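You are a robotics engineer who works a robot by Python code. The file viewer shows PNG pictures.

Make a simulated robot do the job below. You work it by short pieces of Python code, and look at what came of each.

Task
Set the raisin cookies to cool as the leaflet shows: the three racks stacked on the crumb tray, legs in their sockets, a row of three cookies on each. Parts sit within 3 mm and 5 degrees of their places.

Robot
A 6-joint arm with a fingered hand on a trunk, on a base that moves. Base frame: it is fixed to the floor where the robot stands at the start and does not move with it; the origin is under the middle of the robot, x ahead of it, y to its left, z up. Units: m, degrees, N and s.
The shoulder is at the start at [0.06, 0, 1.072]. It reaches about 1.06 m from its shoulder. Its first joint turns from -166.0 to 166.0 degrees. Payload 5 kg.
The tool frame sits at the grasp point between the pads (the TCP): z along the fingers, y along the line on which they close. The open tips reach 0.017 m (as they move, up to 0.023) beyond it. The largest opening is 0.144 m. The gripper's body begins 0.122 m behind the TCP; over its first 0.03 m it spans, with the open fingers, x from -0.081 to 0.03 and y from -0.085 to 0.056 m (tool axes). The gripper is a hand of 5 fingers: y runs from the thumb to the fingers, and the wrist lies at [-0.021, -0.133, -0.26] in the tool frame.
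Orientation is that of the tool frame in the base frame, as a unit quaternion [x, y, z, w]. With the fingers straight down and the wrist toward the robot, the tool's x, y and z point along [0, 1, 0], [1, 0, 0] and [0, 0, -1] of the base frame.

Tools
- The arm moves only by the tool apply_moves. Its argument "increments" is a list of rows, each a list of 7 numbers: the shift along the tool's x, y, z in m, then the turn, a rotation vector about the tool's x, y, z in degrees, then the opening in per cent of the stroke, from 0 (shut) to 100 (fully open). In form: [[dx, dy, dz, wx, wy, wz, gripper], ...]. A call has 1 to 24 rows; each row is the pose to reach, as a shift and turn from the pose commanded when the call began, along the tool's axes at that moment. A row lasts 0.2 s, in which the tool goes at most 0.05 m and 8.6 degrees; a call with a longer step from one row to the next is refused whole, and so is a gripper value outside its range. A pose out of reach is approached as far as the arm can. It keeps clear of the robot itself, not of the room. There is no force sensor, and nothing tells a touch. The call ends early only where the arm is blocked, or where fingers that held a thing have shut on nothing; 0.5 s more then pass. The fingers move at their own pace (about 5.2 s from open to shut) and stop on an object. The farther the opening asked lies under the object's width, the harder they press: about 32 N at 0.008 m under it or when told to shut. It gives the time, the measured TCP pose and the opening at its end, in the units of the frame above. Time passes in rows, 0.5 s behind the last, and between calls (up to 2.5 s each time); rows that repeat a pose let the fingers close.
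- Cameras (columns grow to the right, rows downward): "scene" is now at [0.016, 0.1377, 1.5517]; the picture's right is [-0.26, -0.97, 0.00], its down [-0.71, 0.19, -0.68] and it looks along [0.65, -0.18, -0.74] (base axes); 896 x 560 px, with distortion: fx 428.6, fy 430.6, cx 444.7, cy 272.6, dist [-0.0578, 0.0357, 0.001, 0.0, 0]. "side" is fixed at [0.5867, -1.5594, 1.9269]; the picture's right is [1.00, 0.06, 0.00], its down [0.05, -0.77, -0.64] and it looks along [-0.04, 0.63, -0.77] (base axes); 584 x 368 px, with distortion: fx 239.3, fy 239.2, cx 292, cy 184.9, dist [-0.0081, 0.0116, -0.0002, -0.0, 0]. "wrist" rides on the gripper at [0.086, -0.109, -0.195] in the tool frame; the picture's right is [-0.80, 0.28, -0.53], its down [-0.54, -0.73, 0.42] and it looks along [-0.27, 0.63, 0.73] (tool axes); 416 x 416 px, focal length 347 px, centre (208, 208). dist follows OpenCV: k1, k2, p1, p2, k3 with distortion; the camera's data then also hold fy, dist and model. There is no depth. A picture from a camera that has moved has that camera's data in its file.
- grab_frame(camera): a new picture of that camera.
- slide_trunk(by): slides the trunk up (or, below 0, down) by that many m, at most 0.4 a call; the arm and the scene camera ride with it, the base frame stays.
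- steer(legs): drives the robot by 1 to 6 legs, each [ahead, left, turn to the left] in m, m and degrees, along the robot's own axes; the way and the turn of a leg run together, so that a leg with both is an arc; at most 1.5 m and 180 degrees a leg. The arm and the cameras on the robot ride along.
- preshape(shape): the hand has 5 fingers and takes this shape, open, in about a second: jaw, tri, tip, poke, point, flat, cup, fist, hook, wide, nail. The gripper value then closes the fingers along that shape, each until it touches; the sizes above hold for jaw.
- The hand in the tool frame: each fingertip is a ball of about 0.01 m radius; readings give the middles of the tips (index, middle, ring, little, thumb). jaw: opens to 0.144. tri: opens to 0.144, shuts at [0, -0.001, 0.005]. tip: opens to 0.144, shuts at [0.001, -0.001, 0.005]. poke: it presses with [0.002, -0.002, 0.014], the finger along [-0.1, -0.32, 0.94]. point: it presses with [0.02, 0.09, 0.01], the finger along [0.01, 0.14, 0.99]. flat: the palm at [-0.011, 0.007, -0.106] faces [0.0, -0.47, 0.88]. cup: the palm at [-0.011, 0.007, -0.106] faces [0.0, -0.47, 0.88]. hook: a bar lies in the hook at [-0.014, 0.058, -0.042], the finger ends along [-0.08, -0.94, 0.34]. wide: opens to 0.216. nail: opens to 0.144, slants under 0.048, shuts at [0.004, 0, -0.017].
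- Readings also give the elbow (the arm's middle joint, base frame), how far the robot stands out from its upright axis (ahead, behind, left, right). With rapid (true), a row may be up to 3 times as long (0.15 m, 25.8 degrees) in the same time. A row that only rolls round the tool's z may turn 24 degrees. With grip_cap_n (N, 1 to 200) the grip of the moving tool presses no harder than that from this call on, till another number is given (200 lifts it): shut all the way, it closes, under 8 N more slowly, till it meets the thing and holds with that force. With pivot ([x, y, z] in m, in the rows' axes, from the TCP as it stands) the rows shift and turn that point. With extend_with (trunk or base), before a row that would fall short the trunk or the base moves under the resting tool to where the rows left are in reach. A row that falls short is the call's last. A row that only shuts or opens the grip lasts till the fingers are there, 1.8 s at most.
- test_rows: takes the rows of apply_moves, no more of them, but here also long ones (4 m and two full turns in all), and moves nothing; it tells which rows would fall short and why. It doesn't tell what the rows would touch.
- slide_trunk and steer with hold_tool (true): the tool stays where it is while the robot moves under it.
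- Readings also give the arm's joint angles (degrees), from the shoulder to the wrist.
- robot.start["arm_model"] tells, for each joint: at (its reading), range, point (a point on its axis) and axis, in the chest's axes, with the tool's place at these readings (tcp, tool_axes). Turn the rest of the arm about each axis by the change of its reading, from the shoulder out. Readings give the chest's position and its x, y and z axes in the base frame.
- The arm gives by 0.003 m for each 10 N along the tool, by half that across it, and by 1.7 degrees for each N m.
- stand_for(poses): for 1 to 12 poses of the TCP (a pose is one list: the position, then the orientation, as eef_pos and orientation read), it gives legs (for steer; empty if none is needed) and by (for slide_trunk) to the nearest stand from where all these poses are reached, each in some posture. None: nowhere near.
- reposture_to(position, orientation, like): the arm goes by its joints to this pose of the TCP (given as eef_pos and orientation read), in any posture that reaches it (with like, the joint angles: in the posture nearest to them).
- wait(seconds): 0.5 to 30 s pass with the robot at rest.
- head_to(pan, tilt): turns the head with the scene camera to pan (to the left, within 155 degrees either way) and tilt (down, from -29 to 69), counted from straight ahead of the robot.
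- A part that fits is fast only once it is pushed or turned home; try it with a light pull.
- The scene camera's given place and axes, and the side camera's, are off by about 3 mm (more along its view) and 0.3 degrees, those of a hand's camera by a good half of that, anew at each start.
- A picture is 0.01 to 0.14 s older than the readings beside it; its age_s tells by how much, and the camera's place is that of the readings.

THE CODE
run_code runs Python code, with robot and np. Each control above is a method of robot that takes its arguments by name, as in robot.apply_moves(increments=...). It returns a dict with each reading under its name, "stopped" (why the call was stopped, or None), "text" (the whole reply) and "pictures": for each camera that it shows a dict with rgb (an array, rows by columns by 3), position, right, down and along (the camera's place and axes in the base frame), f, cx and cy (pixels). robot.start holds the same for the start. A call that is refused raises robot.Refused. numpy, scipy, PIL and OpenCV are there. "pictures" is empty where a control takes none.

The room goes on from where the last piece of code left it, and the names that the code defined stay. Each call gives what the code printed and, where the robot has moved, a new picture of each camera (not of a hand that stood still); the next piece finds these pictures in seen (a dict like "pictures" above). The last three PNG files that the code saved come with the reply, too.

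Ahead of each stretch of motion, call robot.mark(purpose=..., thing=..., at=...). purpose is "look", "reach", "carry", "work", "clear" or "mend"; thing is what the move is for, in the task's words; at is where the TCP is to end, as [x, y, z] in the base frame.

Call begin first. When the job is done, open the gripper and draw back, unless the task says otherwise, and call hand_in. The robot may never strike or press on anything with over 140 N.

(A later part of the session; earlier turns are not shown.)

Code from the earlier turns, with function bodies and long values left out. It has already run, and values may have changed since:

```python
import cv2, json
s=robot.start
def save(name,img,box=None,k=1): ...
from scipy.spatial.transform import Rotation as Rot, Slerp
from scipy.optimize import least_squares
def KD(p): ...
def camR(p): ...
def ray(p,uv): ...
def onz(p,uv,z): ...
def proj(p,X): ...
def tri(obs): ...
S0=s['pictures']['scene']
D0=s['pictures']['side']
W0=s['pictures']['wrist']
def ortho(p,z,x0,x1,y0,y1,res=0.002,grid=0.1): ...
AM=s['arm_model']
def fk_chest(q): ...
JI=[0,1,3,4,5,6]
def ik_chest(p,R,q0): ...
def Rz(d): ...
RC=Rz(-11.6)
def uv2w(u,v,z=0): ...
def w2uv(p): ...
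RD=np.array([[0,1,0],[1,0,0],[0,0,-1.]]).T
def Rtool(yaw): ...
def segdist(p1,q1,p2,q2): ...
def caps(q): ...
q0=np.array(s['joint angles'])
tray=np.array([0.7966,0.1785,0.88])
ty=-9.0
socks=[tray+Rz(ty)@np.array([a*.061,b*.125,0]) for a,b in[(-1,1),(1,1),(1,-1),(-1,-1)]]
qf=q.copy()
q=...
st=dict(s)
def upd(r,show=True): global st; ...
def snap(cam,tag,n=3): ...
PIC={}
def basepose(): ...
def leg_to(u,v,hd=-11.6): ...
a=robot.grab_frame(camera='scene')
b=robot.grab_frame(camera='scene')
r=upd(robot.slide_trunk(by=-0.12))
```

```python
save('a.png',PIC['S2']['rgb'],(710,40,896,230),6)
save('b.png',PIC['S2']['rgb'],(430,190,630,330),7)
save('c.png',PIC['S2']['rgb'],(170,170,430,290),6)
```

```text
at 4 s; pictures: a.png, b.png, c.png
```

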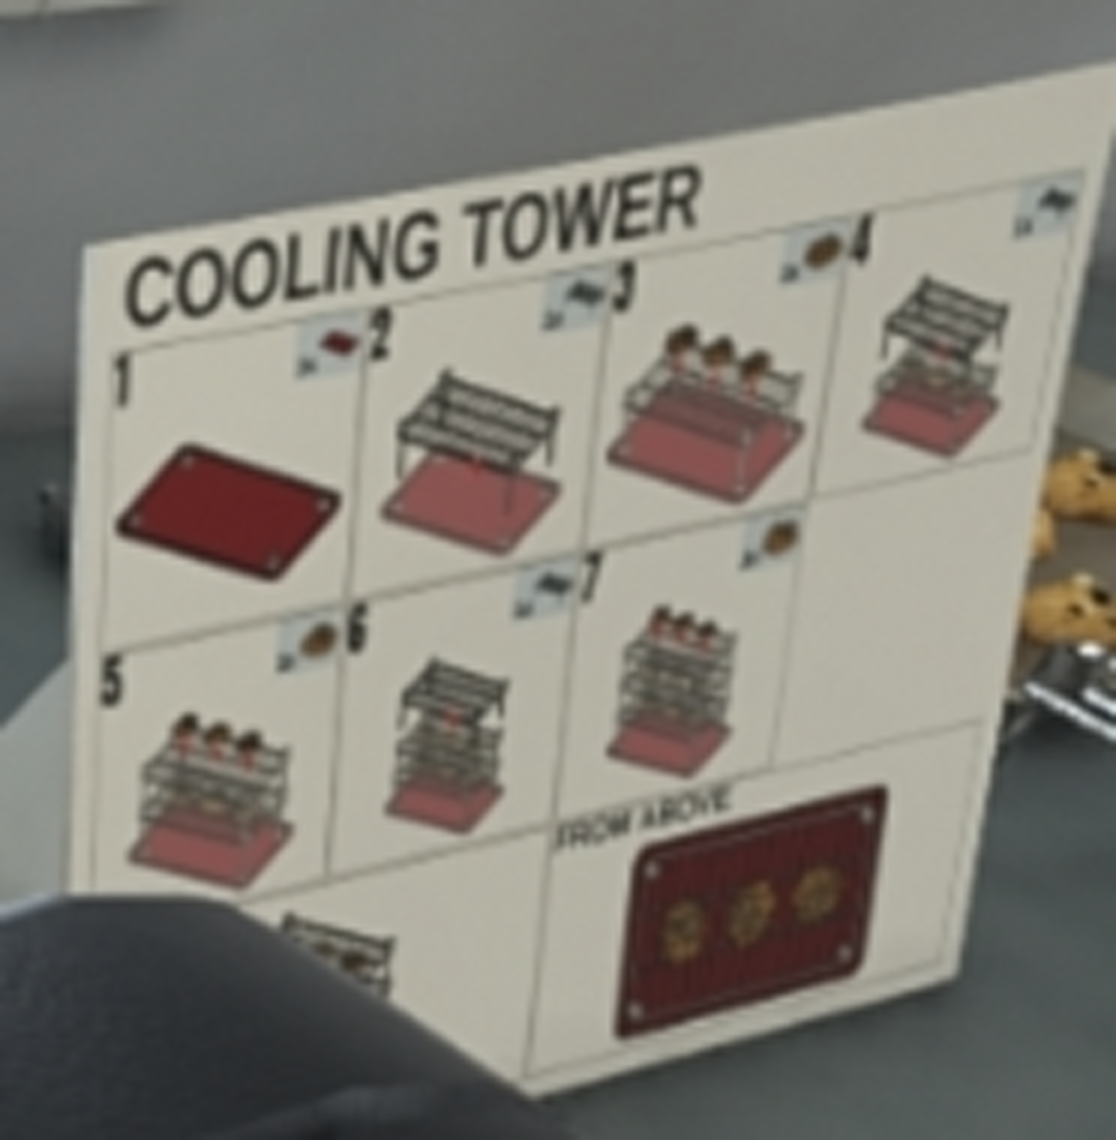

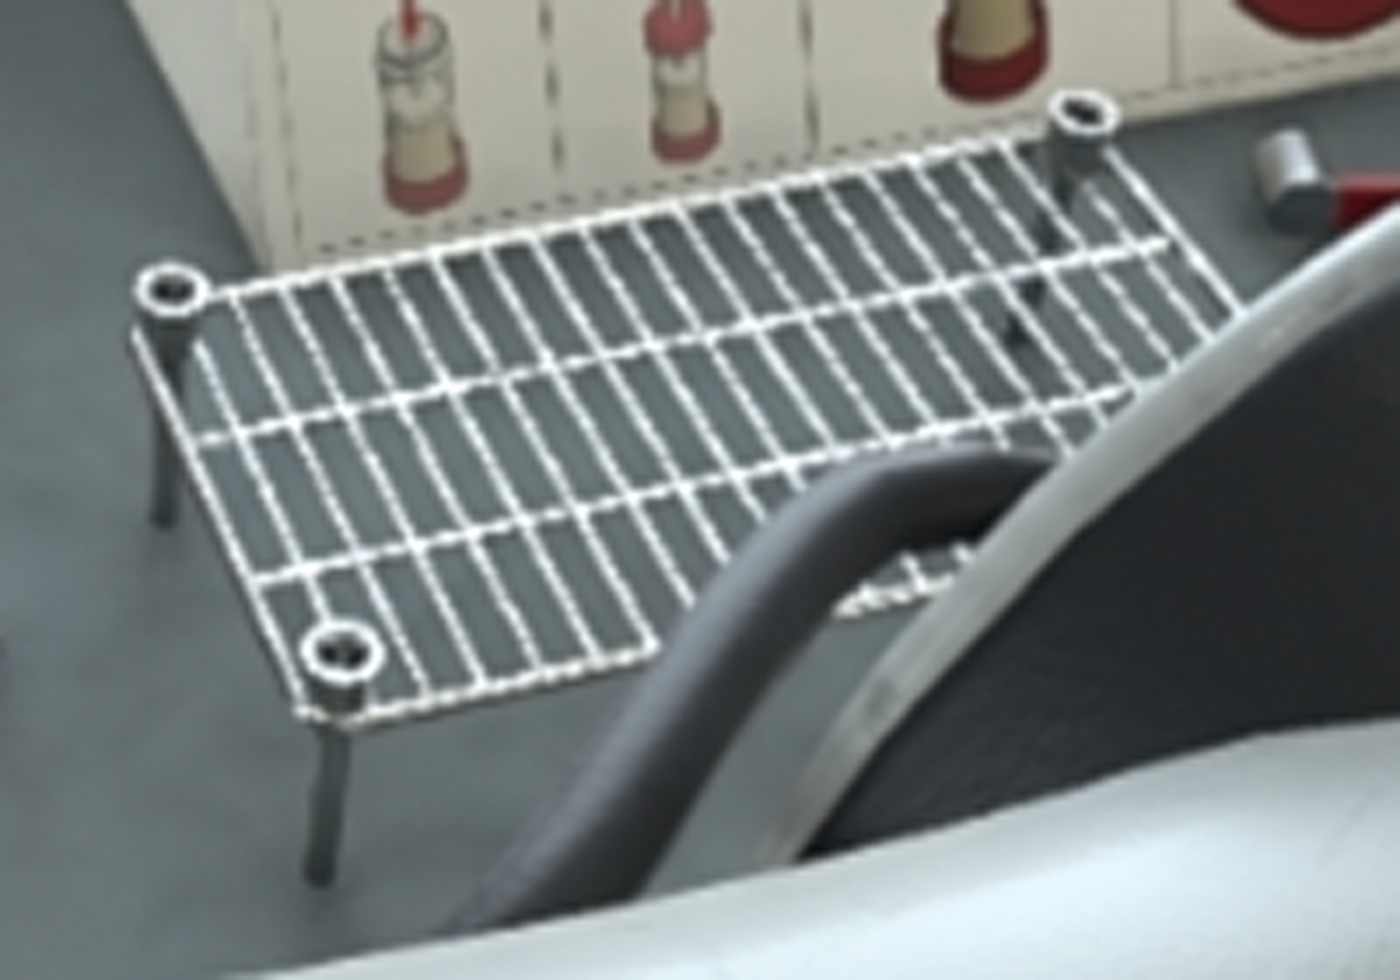

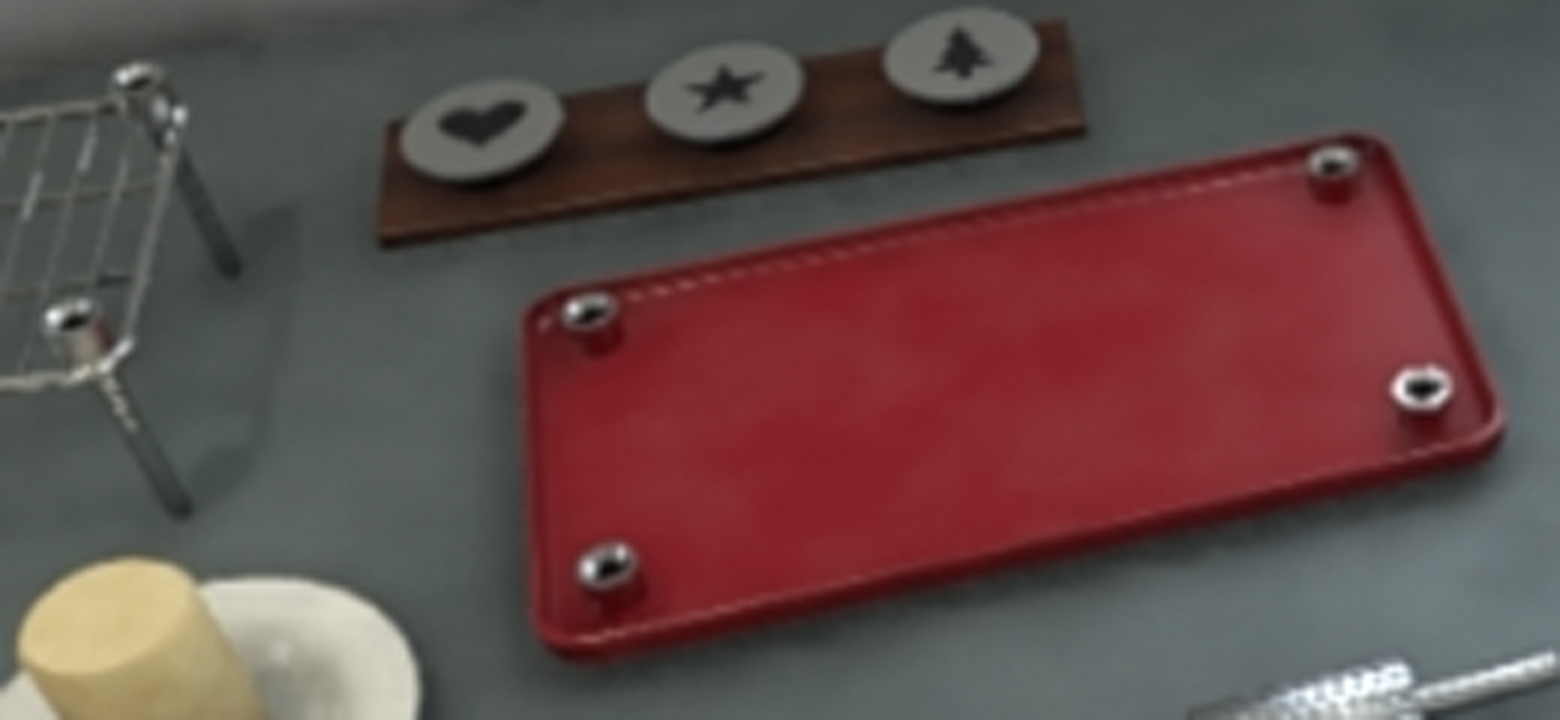

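```python
def cur(): return np.array(st['eef_pos'],float),Rot.from_quat(st['orientation']).as_matrix()
GRIP=100.
def plan(wps,R1=None,g=None,vmax=0.04,acc=0.015,blend=0.05,rfrac=(0,1),gfrac=(0,1),nmin=2,vend=0.0,start=None):
    p0,R0=start or cur();R1=R0 if R1 is None else R1;g=GRIP if g is None else g
    P=[p0]+[np.array(w,float) for w in wps];pts=[P[0]]
    for i in range(1,len(P)-1):
        a,b,c=P[i-1:i+2];la=np.linalg.norm(a-b);lc=np.linalg.norm(c-b)
        A=b+(a-b)*min(blend,la/2)/la;C=b+(c-b)*min(blend,lc/2)/lc
        for t in np.linspace(0,1,15): pts.append((1-t)**2*A+2*t*(1-t)*b+t*t*C)
    pts.append(P[-1]);pts=np.array(pts);S=np.r_[0,np.cumsum(np.linalg.norm(np.diff(pts,axis=0),axis=1)+1e-9)];L=S[-1]
    ss=np.linspace(0,L,401);sm=(ss[1:]+ss[:-1])/2
    v=np.minimum(vmax,np.minimum(np.sqrt(2*acc*sm),np.sqrt(2*acc*0.6*(L-sm))))
    T=np.r_[0,np.cumsum(np.diff(ss)/v)]
    rv=Rot.from_matrix(R0.T@R1).as_rotvec()
    n=int(max(nmin,np.ceil(T[-1]),np.ceil(1.55*np.degrees(np.linalg.norm(rv))/8/(rfrac[1]-rfrac[0]))))
    out=[]
    sm_=lambda t,fr:(lambda x:x*x*(3-2*x))(np.clip((t-fr[0])/(fr[1]-fr[0]),0,1))
    for t in np.arange(1,n+1)/n:
        sv=np.interp(t*T[-1],T,ss);p=np.array([np.interp(sv,S,pts[:,k]) for k in range(3)])
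        out.append((p,R0@Rot.from_rotvec(rv*sm_(t,rfrac)).as_matrix(),GRIP+(g-GRIP)*np.clip((t-gfrac[0])/(gfrac[1]-gfrac[0]),0,1)))
    return out
def torows(path,p0,R0):
    return [[*map(float,R0.T@(p-p0)),*map(float,np.degrees(Rot.from_matrix(R0.T@R).as_rotvec())),float(g)] for p,R,g in path]
def run(path,show=True,**kw):
    global GRIP
    p0,R0=cur()
    for i in range(0,len(path),24):
        ch=path[i:i+24]
        r=upd(robot.apply_moves(increments=torows(ch,p0,R0),**kw),show=False)
        p0,R0,GRIP=ch[-1]
        if r['stopped']: print('STOPPED',r['text']);break
    if show: print('t',r['t'],'rows',len(path),'pos',r['eef_pos'],'err mm',((cur()[0]-p0)*1000).round(1),'rot err',np.degrees(Rot.from_matrix(cur()[1]@R0.T).as_rotvec()).round(2),'w',r['grip_width'],'q',r['joint angles'],'chest',r['chest position'])
    return r
def simq(path):
    c=np.array(st['chest position']);Rb=np.array(st['chest axes']).T;q=np.array(st['joint angles']);o=[]
    for p,R,g in path:
        q,e=ik_chest(Rb.T@(p-c),Rb.T@R,q);o.append(np.r_[q.round(0),round(e,3)])
    return np.array(o)
path=plan([uv2w(0.42,0.45,1.05),uv2w(0.54,0.19,1.03)],Rtool(-10.7))
print(simq(path)[::3])
robot.mark(purpose='reach',thing='first rack',at=[0.542,-0.10,0.925])
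r=upd(robot.preshape(shape='wide'));print(r['fingertips'])
r=run(path);print(r['text'])
snap('scene','S3');snap('wrist','W3')
save('a.png',PIC['W3']['rgb'],None,3)
```

```text
[[-97.  -2.   0.  98. -72. 109.  64.   0.]
 [-87. -12.   0. 108. -69. 101.  59.   0.]
 [-70. -21.   0. 115. -62.  89.  49.   0.]
 [-50. -29.   0. 121. -52.  77.  35.   0.]
 [-25. -33.   0. 125. -35.  65.  12.   0.]
 [ -6. -30.   0. 124. -19.  58. -10.   0.]]
{'stopped': None, 't': 4.7, 'eef_pos': [0.329, 0.5653, 1.0433], 'orientation': [0.777, 0.63, 0.0, 0.002], 'grip_width': 0.2136, 'joint angles': [-98.0, -1.5, 0.0, 97.3, -72.1, 109.7, 64.4], 'robot x, y, heading': [0.1036, 0.1407, -12.1], 'chest position': [0.1044, 0.1441, 0.9517]}
[[0.0086, 0.115, -0.0217], [-0.0162, 0.1165, -0.0237], [-0.0396, 0.1176, -0.0272], [-0.0649, 0.1103, -0.0526], [-0.0015, -0.1186, -0.0214]]
t 7.8 rows 18 pos [0.5443, 0.194, 1.0354] err mm [-22.9 116.5   5.4] rot err [ 0.44  0.37 -0.17] w 0.2158 q [-26.8, -32.0, 0.0, 124.1, -35.8, 65.0, 14.2] chest [0.1064, 0.1429, 0.9514]
t: 7.8
eef_pos: [0.5443, 0.194, 1.0354]
orientation: [0.771, 0.637, 0.0, -0.005]
grip_width: 0.2158
shape: wide
fingertips: [[0.0086, 0.1166, -0.0252], [-0.0162, 0.1178, -0.0244], [-0.0394, 0.1192, -0.0291], [-0.066, 0.1126, -0.0568], [0.0001, -0.1206, -0.0237]]
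joint angles: [-26.8, -32.0, 0.0, 124.1, -35.8, 65.0, 14.2]
elbow: [0.0104, 0.0898, 1.2743]
out of reach, approached as far as the arm can: row 13 (row 13: the arm would meet the robot's body; short by 0.011 m and 0.0 degrees)
joints allow a turn about the tool's z of: [120.0, 0.0]
trunk travel left (down, up): [-0.361, 0.229]
robot x, y, heading: [0.1036, 0.1407, -12.1]
stands out: [0.56, 0.319, 0.319, 0.319]
chest position: [0.1064, 0.1429, 0.9514]
chest axes: [[0.9783, -0.2073, 0.0], [0.2073, 0.9783, -0.0006], [0.0001, 0.0005, 1.0]]
head pan, tilt: [-14.9, 47.4]
at 8 s; pictures: scene, wrist, side, a.png
```

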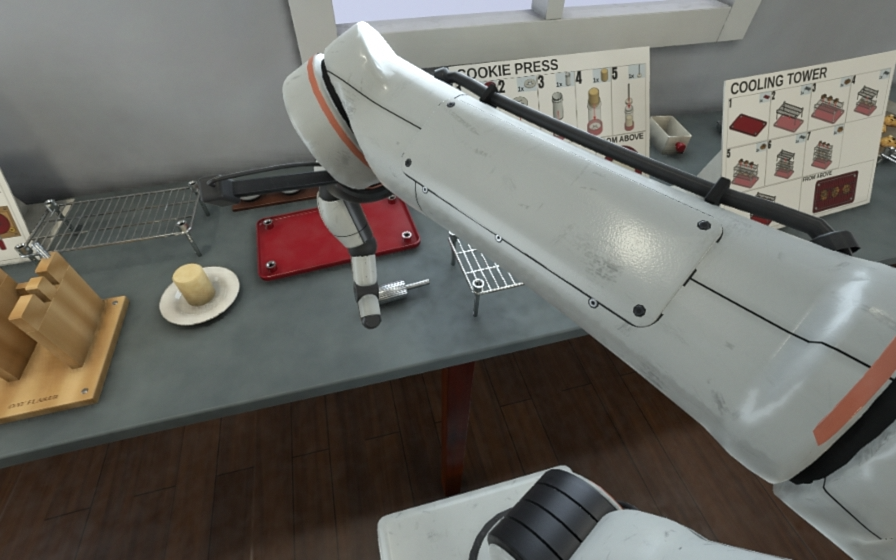

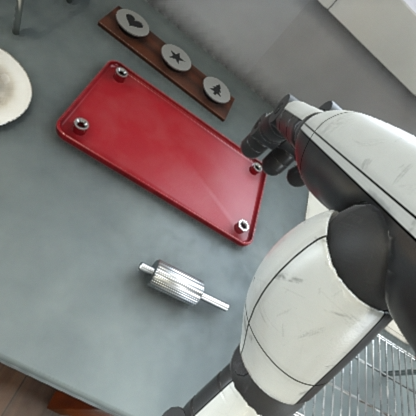

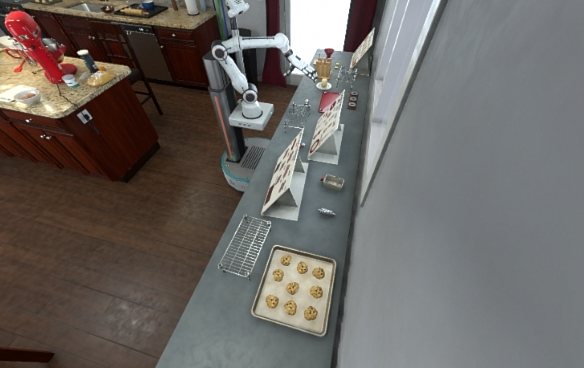

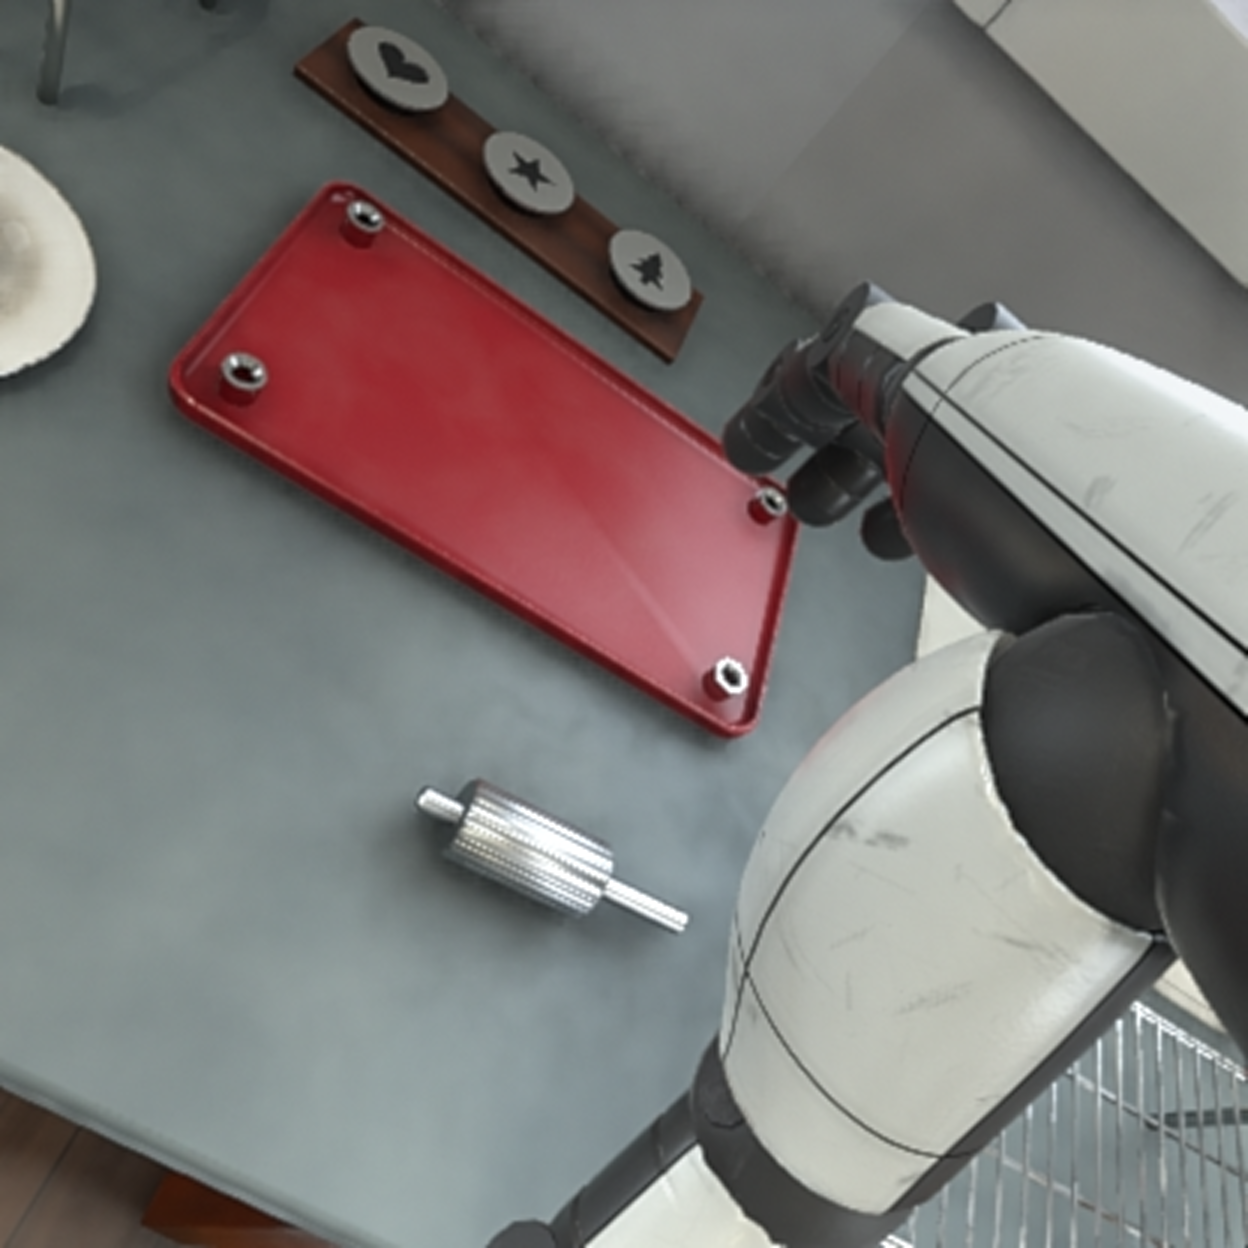

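```python
def patch(p,X,half=0.015,res=0.0001,R=np.eye(3)):
    a=np.arange(half,-half-1e-9,-res);Y,Xx=np.meshgrid(a,a)
    P=np.array(X)+np.stack([Xx.ravel(),Y.ravel(),0*Y.ravel()],1)@R.T
    uv=proj(p,P).astype(np.float32)
    return cv2.remap(p['rgb'],uv[:,0].reshape(Y.shape),uv[:,1].reshape(Y.shape),cv2.INTER_CUBIC).copy()
def sheet(ims,cols):
    h,w=ims[0].shape[:2];rows=(len(ims)+cols-1)//cols;o=np.zeros((rows*h,cols*w,3),np.uint8)
    for i,m in enumerate(ims): o[i//cols*h:(i//cols+1)*h,i%cols*w:(i%cols+1)*w]=m
    return o
def ringview(items,cols=4,rad=0.008,half=0.015,cf=lambda t:PIC[t]):
    ims=[]
    for t,X,lab in items:
        im=patch(cf(t),X,half,half/150)[:300,:300].copy()
        for a in range(0,360,15): cv2.circle(im,(int(round(150+rad/half*150*np.cos(np.radians(a)))),int(round(150+rad/half*150*np.sin(np.radians(a))))),1,(0,255,0),-1)
        cv2.drawMarker(im,(150,150),(0,255,0),0,10,1);cv2.putText(im,t+' '+lab,(3,14),0,0.5,(255,255,0),1);ims.append(im)
    return sheet(ims,cols)
S2=PIC['S2'];W3=PIC['W3']
TS={}
for n,a,b in [('NL',(608,565),(243,371)),('FL',(590,313),(365,216)),('FR',(1333,163),(771,501)),('NR',(1422,387),(731,675))]:
    X,e=tri([(S2,(170+(a[0]+.5)/6-.5,170+(a[1]+.5)/6-.5)),(W3,((b[0]+.5)/3-.5,(b[1]+.5)/3-.5))]);print(n,X,e);TS[n]=X
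save('a.png',ringview([(t,TS[n],n) for t in ['S0','S1','S2','W3'] for n in TS]))
def test(path):
    p0,R0=cur();k=max(1,int(np.ceil(len(path)/24)));pp=path[::-1][::k][::-1]
    r=robot.test_rows(increments=torows(pp,p0,R0));return r
r=test(plan([uv2w(0.555,0.22,1.02),[0.542,-0.10,0.99],[0.542,-0.10,0.925]],Rtool(-10.7)));print(r)
```

```text
NL [0.7369 0.3096 0.9031] [0.0007, 0.0007]
FL [0.8357 0.2925 0.9151] [0.0001, 0.0001]
FR [0.835  0.0473 0.8868] [0.0003, 0.0003]
NR [0.7144 0.0658 0.8894] [0.0005, 0.0005]
{'stopped': None, 'text': 'every row is in reach\nfingertips at the last pose, as now bent (base frame): [[0.655, -0.114, 0.955], [0.651, -0.139, 0.954], [0.647, -0.162, 0.959], [0.636, -0.187, 0.987], [0.42, -0.079, 0.951]]', 'every row is in reach': '', 'fingertips at the last pose, as now bent (base frame)': [[0.655, -0.114, 0.955], [0.651, -0.139, 0.954], [0.647, -0.162, 0.959], [0.636, -0.187, 0.987], [0.42, -0.079, 0.951]], 'pictures': {}}
at 8 s; pictures: scene, wrist, side, a.png
```

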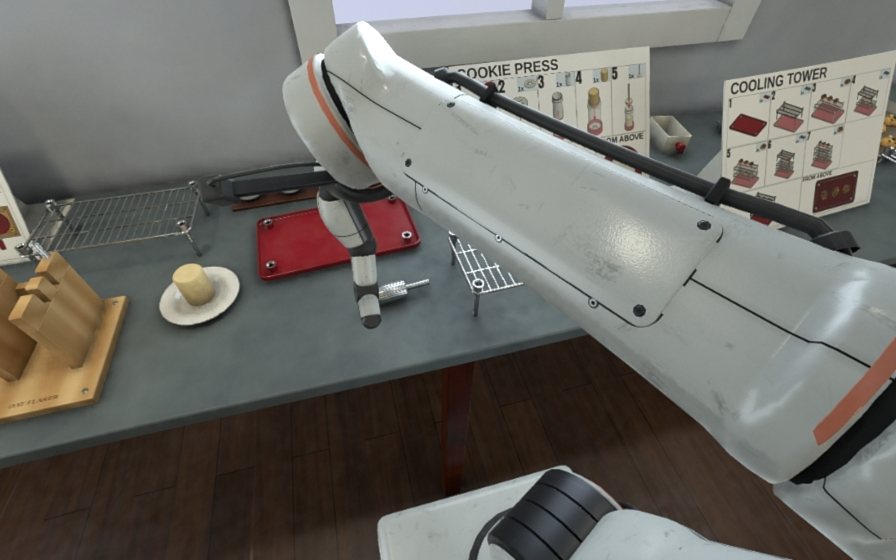

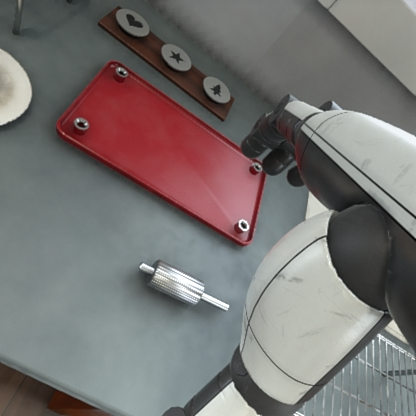

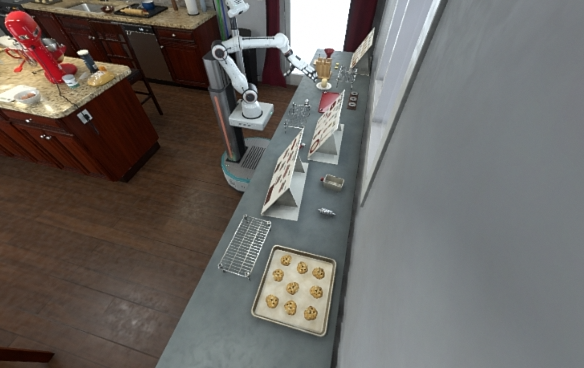

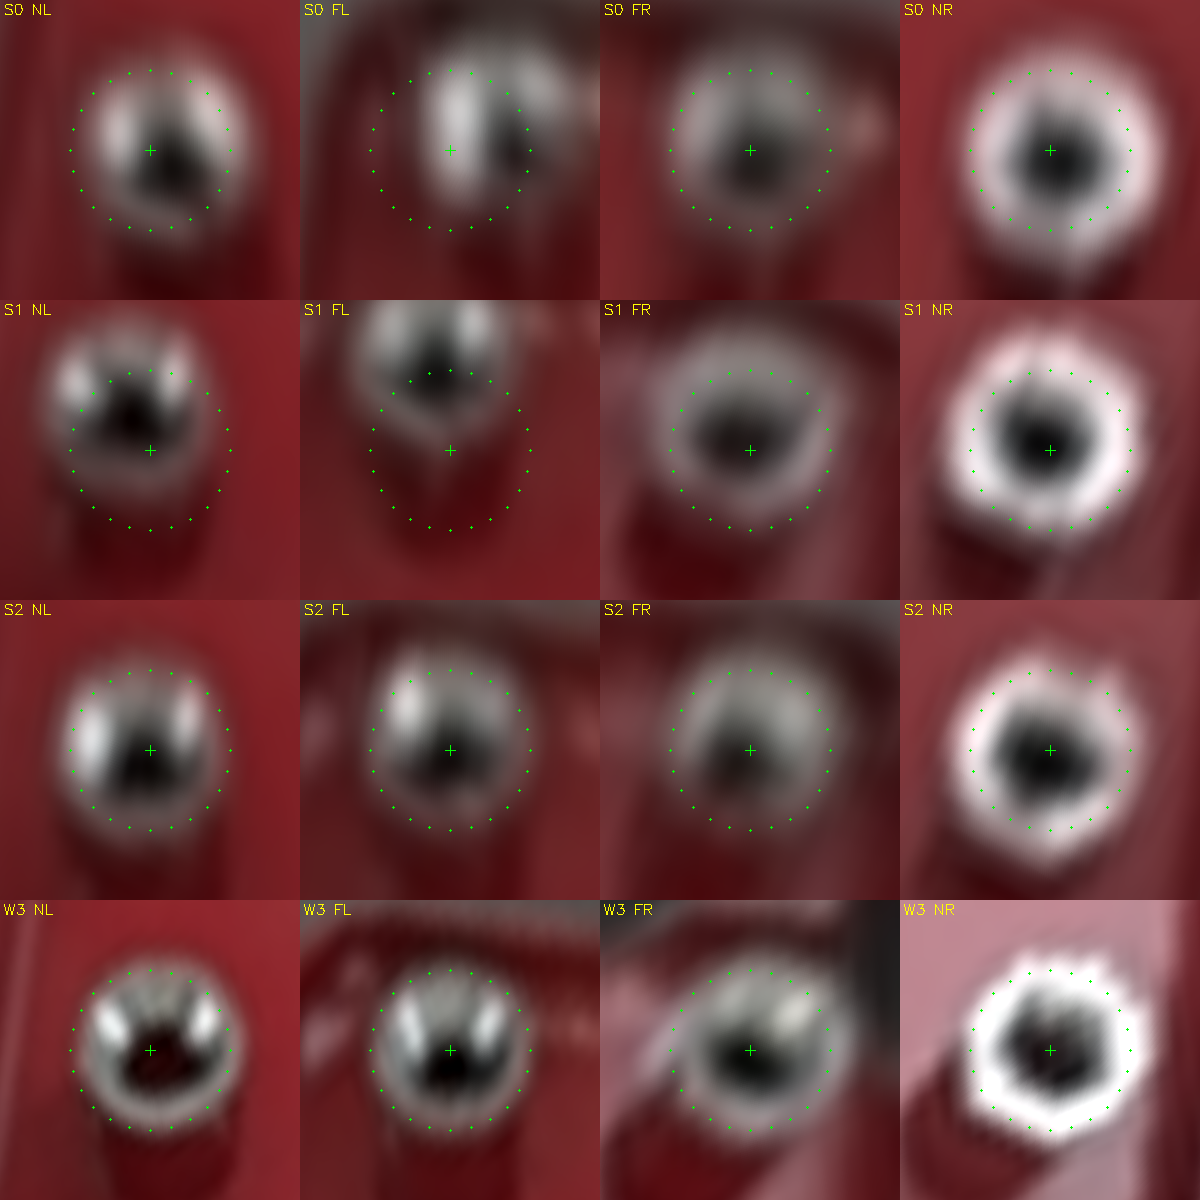

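```python
def go(path,**kw):
    r=test(path)
    if 'every row is in reach' not in r['text']:
        print('NOT RUN:',r['text']);return None
    r=run(path,**kw)
    if 'out of reach' in r['text']: print(r['text'])
    return r
def both(n):
    snap('scene','S%s'%n);snap('wrist','W%s'%n)
gA=np.array([0.5424,-0.100,0.925])+Rtool(-10.7)@[0.006,0,0]
r=go(plan([uv2w(0.555,0.20,1.02),[gA[0],gA[1],0.98]],Rtool(-10.7),g=80,blend=0.08))
print(r['fingertips'])
both(4)
save('a.png',PIC['W4']['rgb'],None,3)
```

```text
NOT RUN: would fall short: row 1, 2, 3, 4, 5, 6, 7, 8, 9, 10, 11 (row 1: the arm would meet the robot's body; short by 0.006 m and 0.0 degrees; another posture of the arm reaches the last pose; with extend_with the robot looks for a place from which the rows are in reach)
fingertips at the last pose, as now bent (base frame): [[0.656, -0.108, 1.01], [0.652, -0.133, 1.009], [0.649, -0.155, 1.014], [0.638, -0.181, 1.042], [0.421, -0.072, 1.006]]
Traceback (most recent call last):
  File "code10", line 13, in <module>
    print(r['fingertips'])
          ~^^^^^^^^^^^^^^
TypeError: 'NoneType' object is not subscriptable
at 8 s; pictures: scene, wrist, side
```

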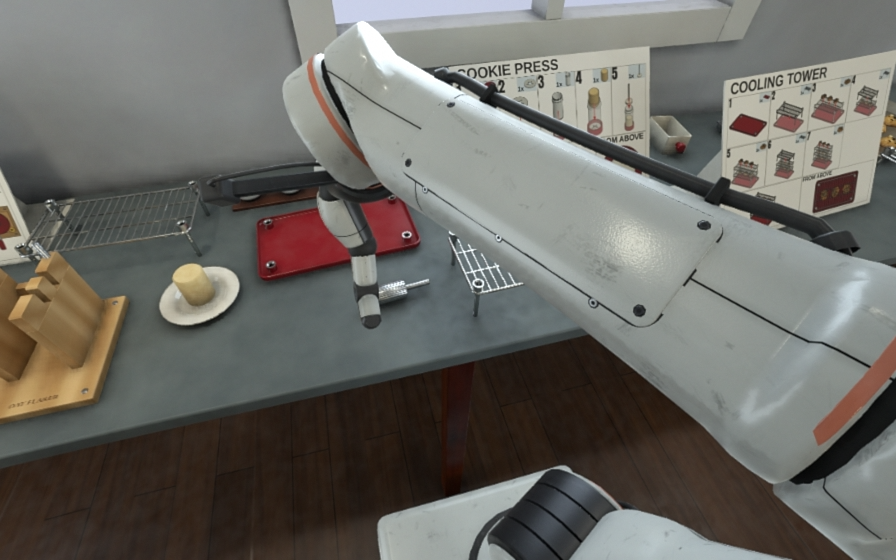

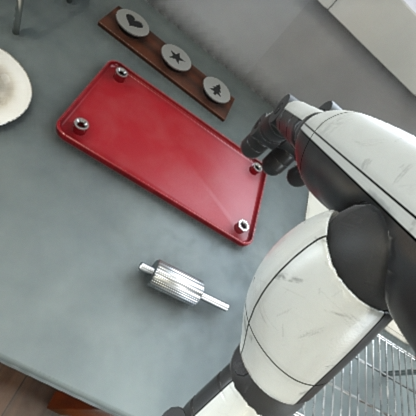

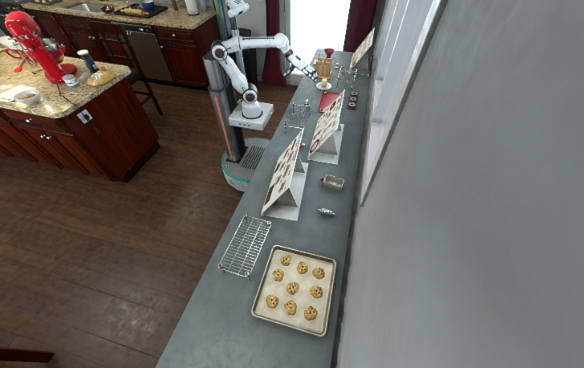

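```python
path=plan([uv2w(0.575,0.25,1.02),[gA[0],gA[1],0.98]],Rtool(-10.7),g=80,blend=0.08,acc=0.025)
print(simq(path))
r=go(path)
print(r['fingertips'])
both(4)
save('a.png',PIC['W4']['rgb'],None,3)
```

```text
[[-25. -31.   0. 124. -34.  63.  12.   0.]
 [-19. -27.   0. 122. -29.  59.   7.   0.]
 [-12. -25.   0. 121. -23.  55.  -0.   0.]
 [ -4. -24.   0. 122. -16.  53. -10.   0.]
 [  3. -25.   0. 123. -10.  52. -20.   0.]
 [ 11. -25.   0. 124.  -3.  52. -31.   0.]
 [ 18. -23.   0. 124.   3.  52. -41.   0.]
 [ 25. -22.   0. 124.   7.  53. -51.   0.]
 [ 29. -20.   0. 123.  10.  54. -56.   0.]
 [ 30. -19.   0. 123.  11.  54. -58.   0.]]
t 10.3 rows 10 pos [0.5392, -0.0935, 0.9848] err mm [-4.3  0.6  4.8] rot err [-0.05 -0.48 -0.01] w 0.1745 q [30.6, -20.1, 0.0, 123.1, 11.6, 54.8, -59.4] chest [0.1066, 0.1424, 0.9514]
[[0.0078, 0.0965, -0.0043], [-0.016, 0.0943, -0.0025], [-0.0389, 0.0979, -0.0087], [-0.0612, 0.0942, -0.036], [0.0, -0.097, -0.0058]]
at 10 s; pictures: scene, wrist, side, a.png
```

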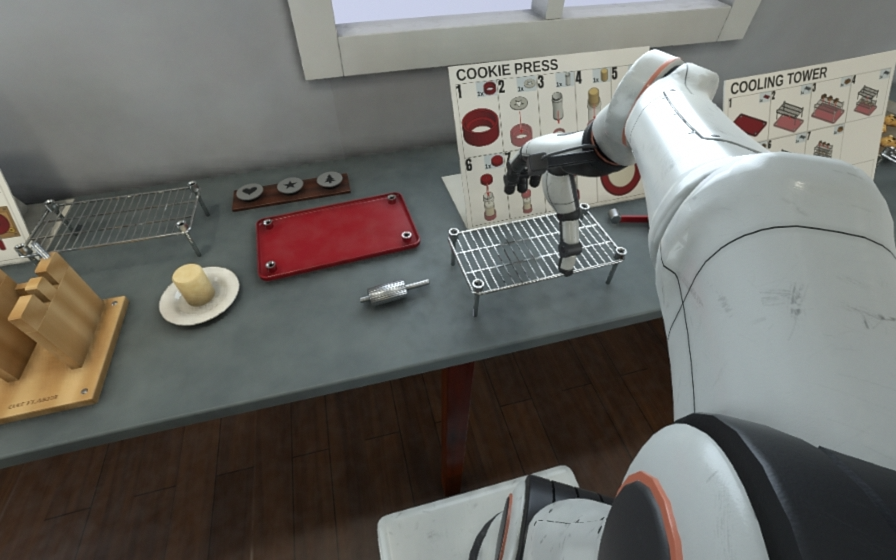

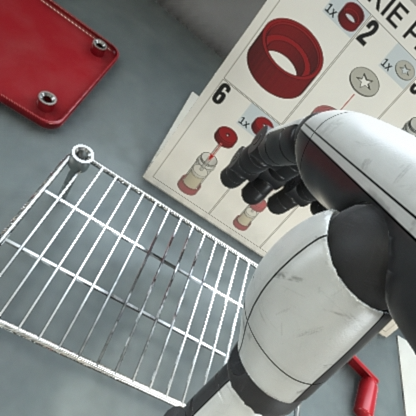

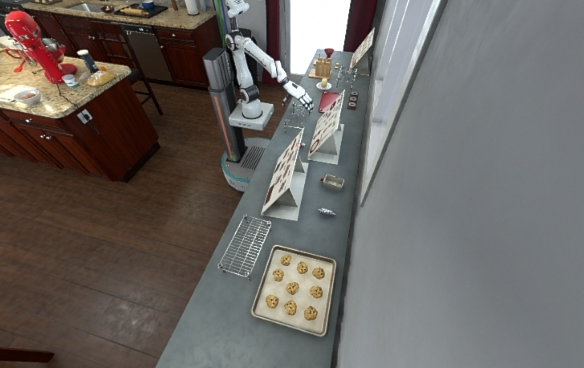

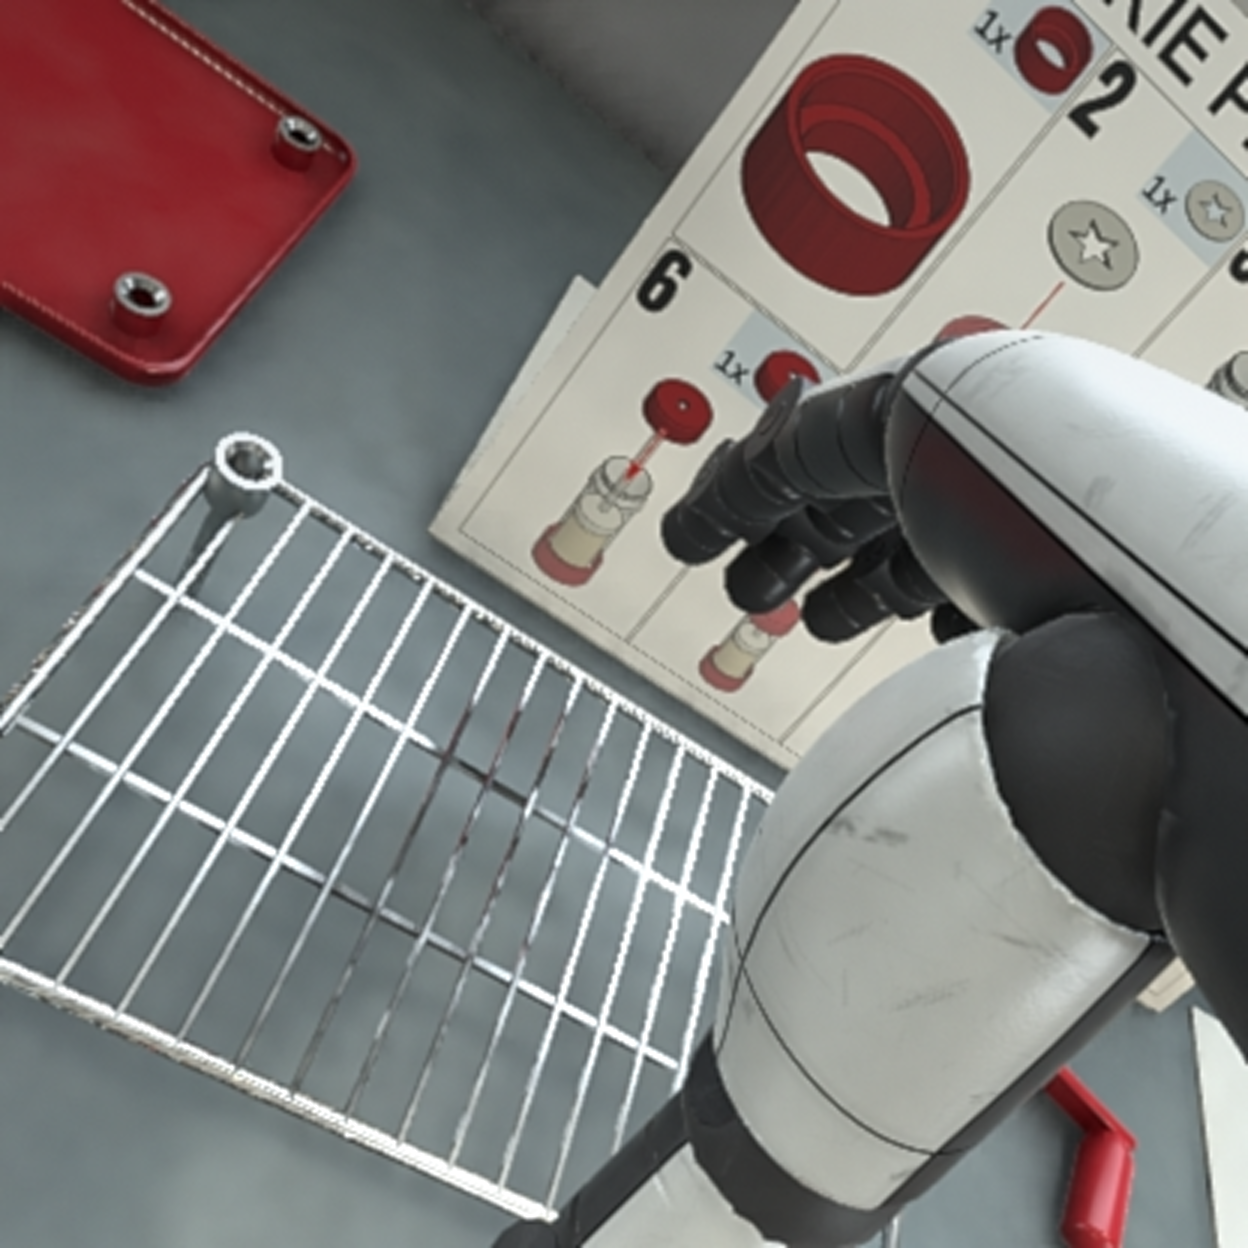

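```python
for t,p in PIC.items():
    if p['cam']=='wrist' and p['cx']==208: p['cx']=p['cy']=207.5
_snap0=snap
def snap(cam,tag,n=3):
    p=_snap0(cam,tag,n)
    if cam=='wrist': p['cx']=p['cy']=207.5
    return p
c=np.array([0.5424,-0.100,0.925])
def gridimg(im,half,res,step=0.01):
    ov=im.copy();n=im.shape[0]
    for k in np.arange(-np.floor(half/step),np.floor(half/step)+1):
        x=int(round((half-k*step)/res));col=(255,0,0) if k%5==0 else (0,255,255)
        cv2.line(ov,(x,0),(x,n),col,1);cv2.line(ov,(0,x),(n,x),col,1)
    return cv2.addWeighted(im,.7,ov,.3,0)
save('a.png',np.vstack([gridimg(patch(PIC[t],c,0.17,0.00025,Rz(-10.7)),0.17,0.00025)[280:1080] for t in ['S4','W4']]))
save('b.png',PIC['S4']['rgb'],(430,190,640,330),7)
for t in ['W0','W1','W2','W3','W4']:
    p=PIC[t];R=Rot.from_quat(p['st']['orientation']).as_matrix();print(t,R.T@(p['position']-p['st']['eef_pos']),np.degrees(Rot.from_matrix(R.T@camR(p)).as_rotvec()))
for t in ['S0','S1','S2','S3','S4']:
    p=PIC[t];R=np.array(p['st']['chest axes']).T;print(t,p['position'],R.T@(p['position']-p['st']['chest position']),np.degrees(Rot.from_matrix(camR(p)).as_rotvec()),p['st']['chest position'])
```

```text
W0 [ 0.0853 -0.1089 -0.1942] [-34.808   46.0298 142.2869]
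W1 [ 0.087  -0.1078 -0.1922] [-35.0349  45.8708 142.1743]
W2 [ 0.0861 -0.1069 -0.1932] [-34.9483  45.7569 142.3483]
W3 [ 0.0878 -0.1073 -0.1933] [-35.2974  45.8275 142.2616]
W4 [ 0.0862 -0.1086 -0.1932] [-35.0755  45.9262 142.136 ]
S0 [0.016  0.1377 1.5517] [0.0163 0.1352 0.4801] [-89.8887 116.9571 -45.7575] [-0.0001, 0.0018, 1.0718]
S1 [0.149  0.2739 1.5517] [0.0173 0.1357 0.4801] [-78.4955 127.8326 -50.005 ] [0.1039, 0.144, 1.0718]
S2 [0.1488 0.2735 1.4315] [0.0168 0.1351 0.48  ] [-78.5063 127.8176 -49.9918] [0.1044, 0.1441, 0.9517]
S3 [0.1491 0.2722 1.4315] [0.015  0.1351 0.4802] [-78.4972 127.8255 -49.9159] [0.1064, 0.1429, 0.9514]
S4 [0.1494 0.2715 1.4316] [0.015  0.1351 0.4802] [-78.4869 127.8429 -49.879 ] [0.1066, 0.1424, 0.9514]
at 10 s; pictures: a.png, b.png
```

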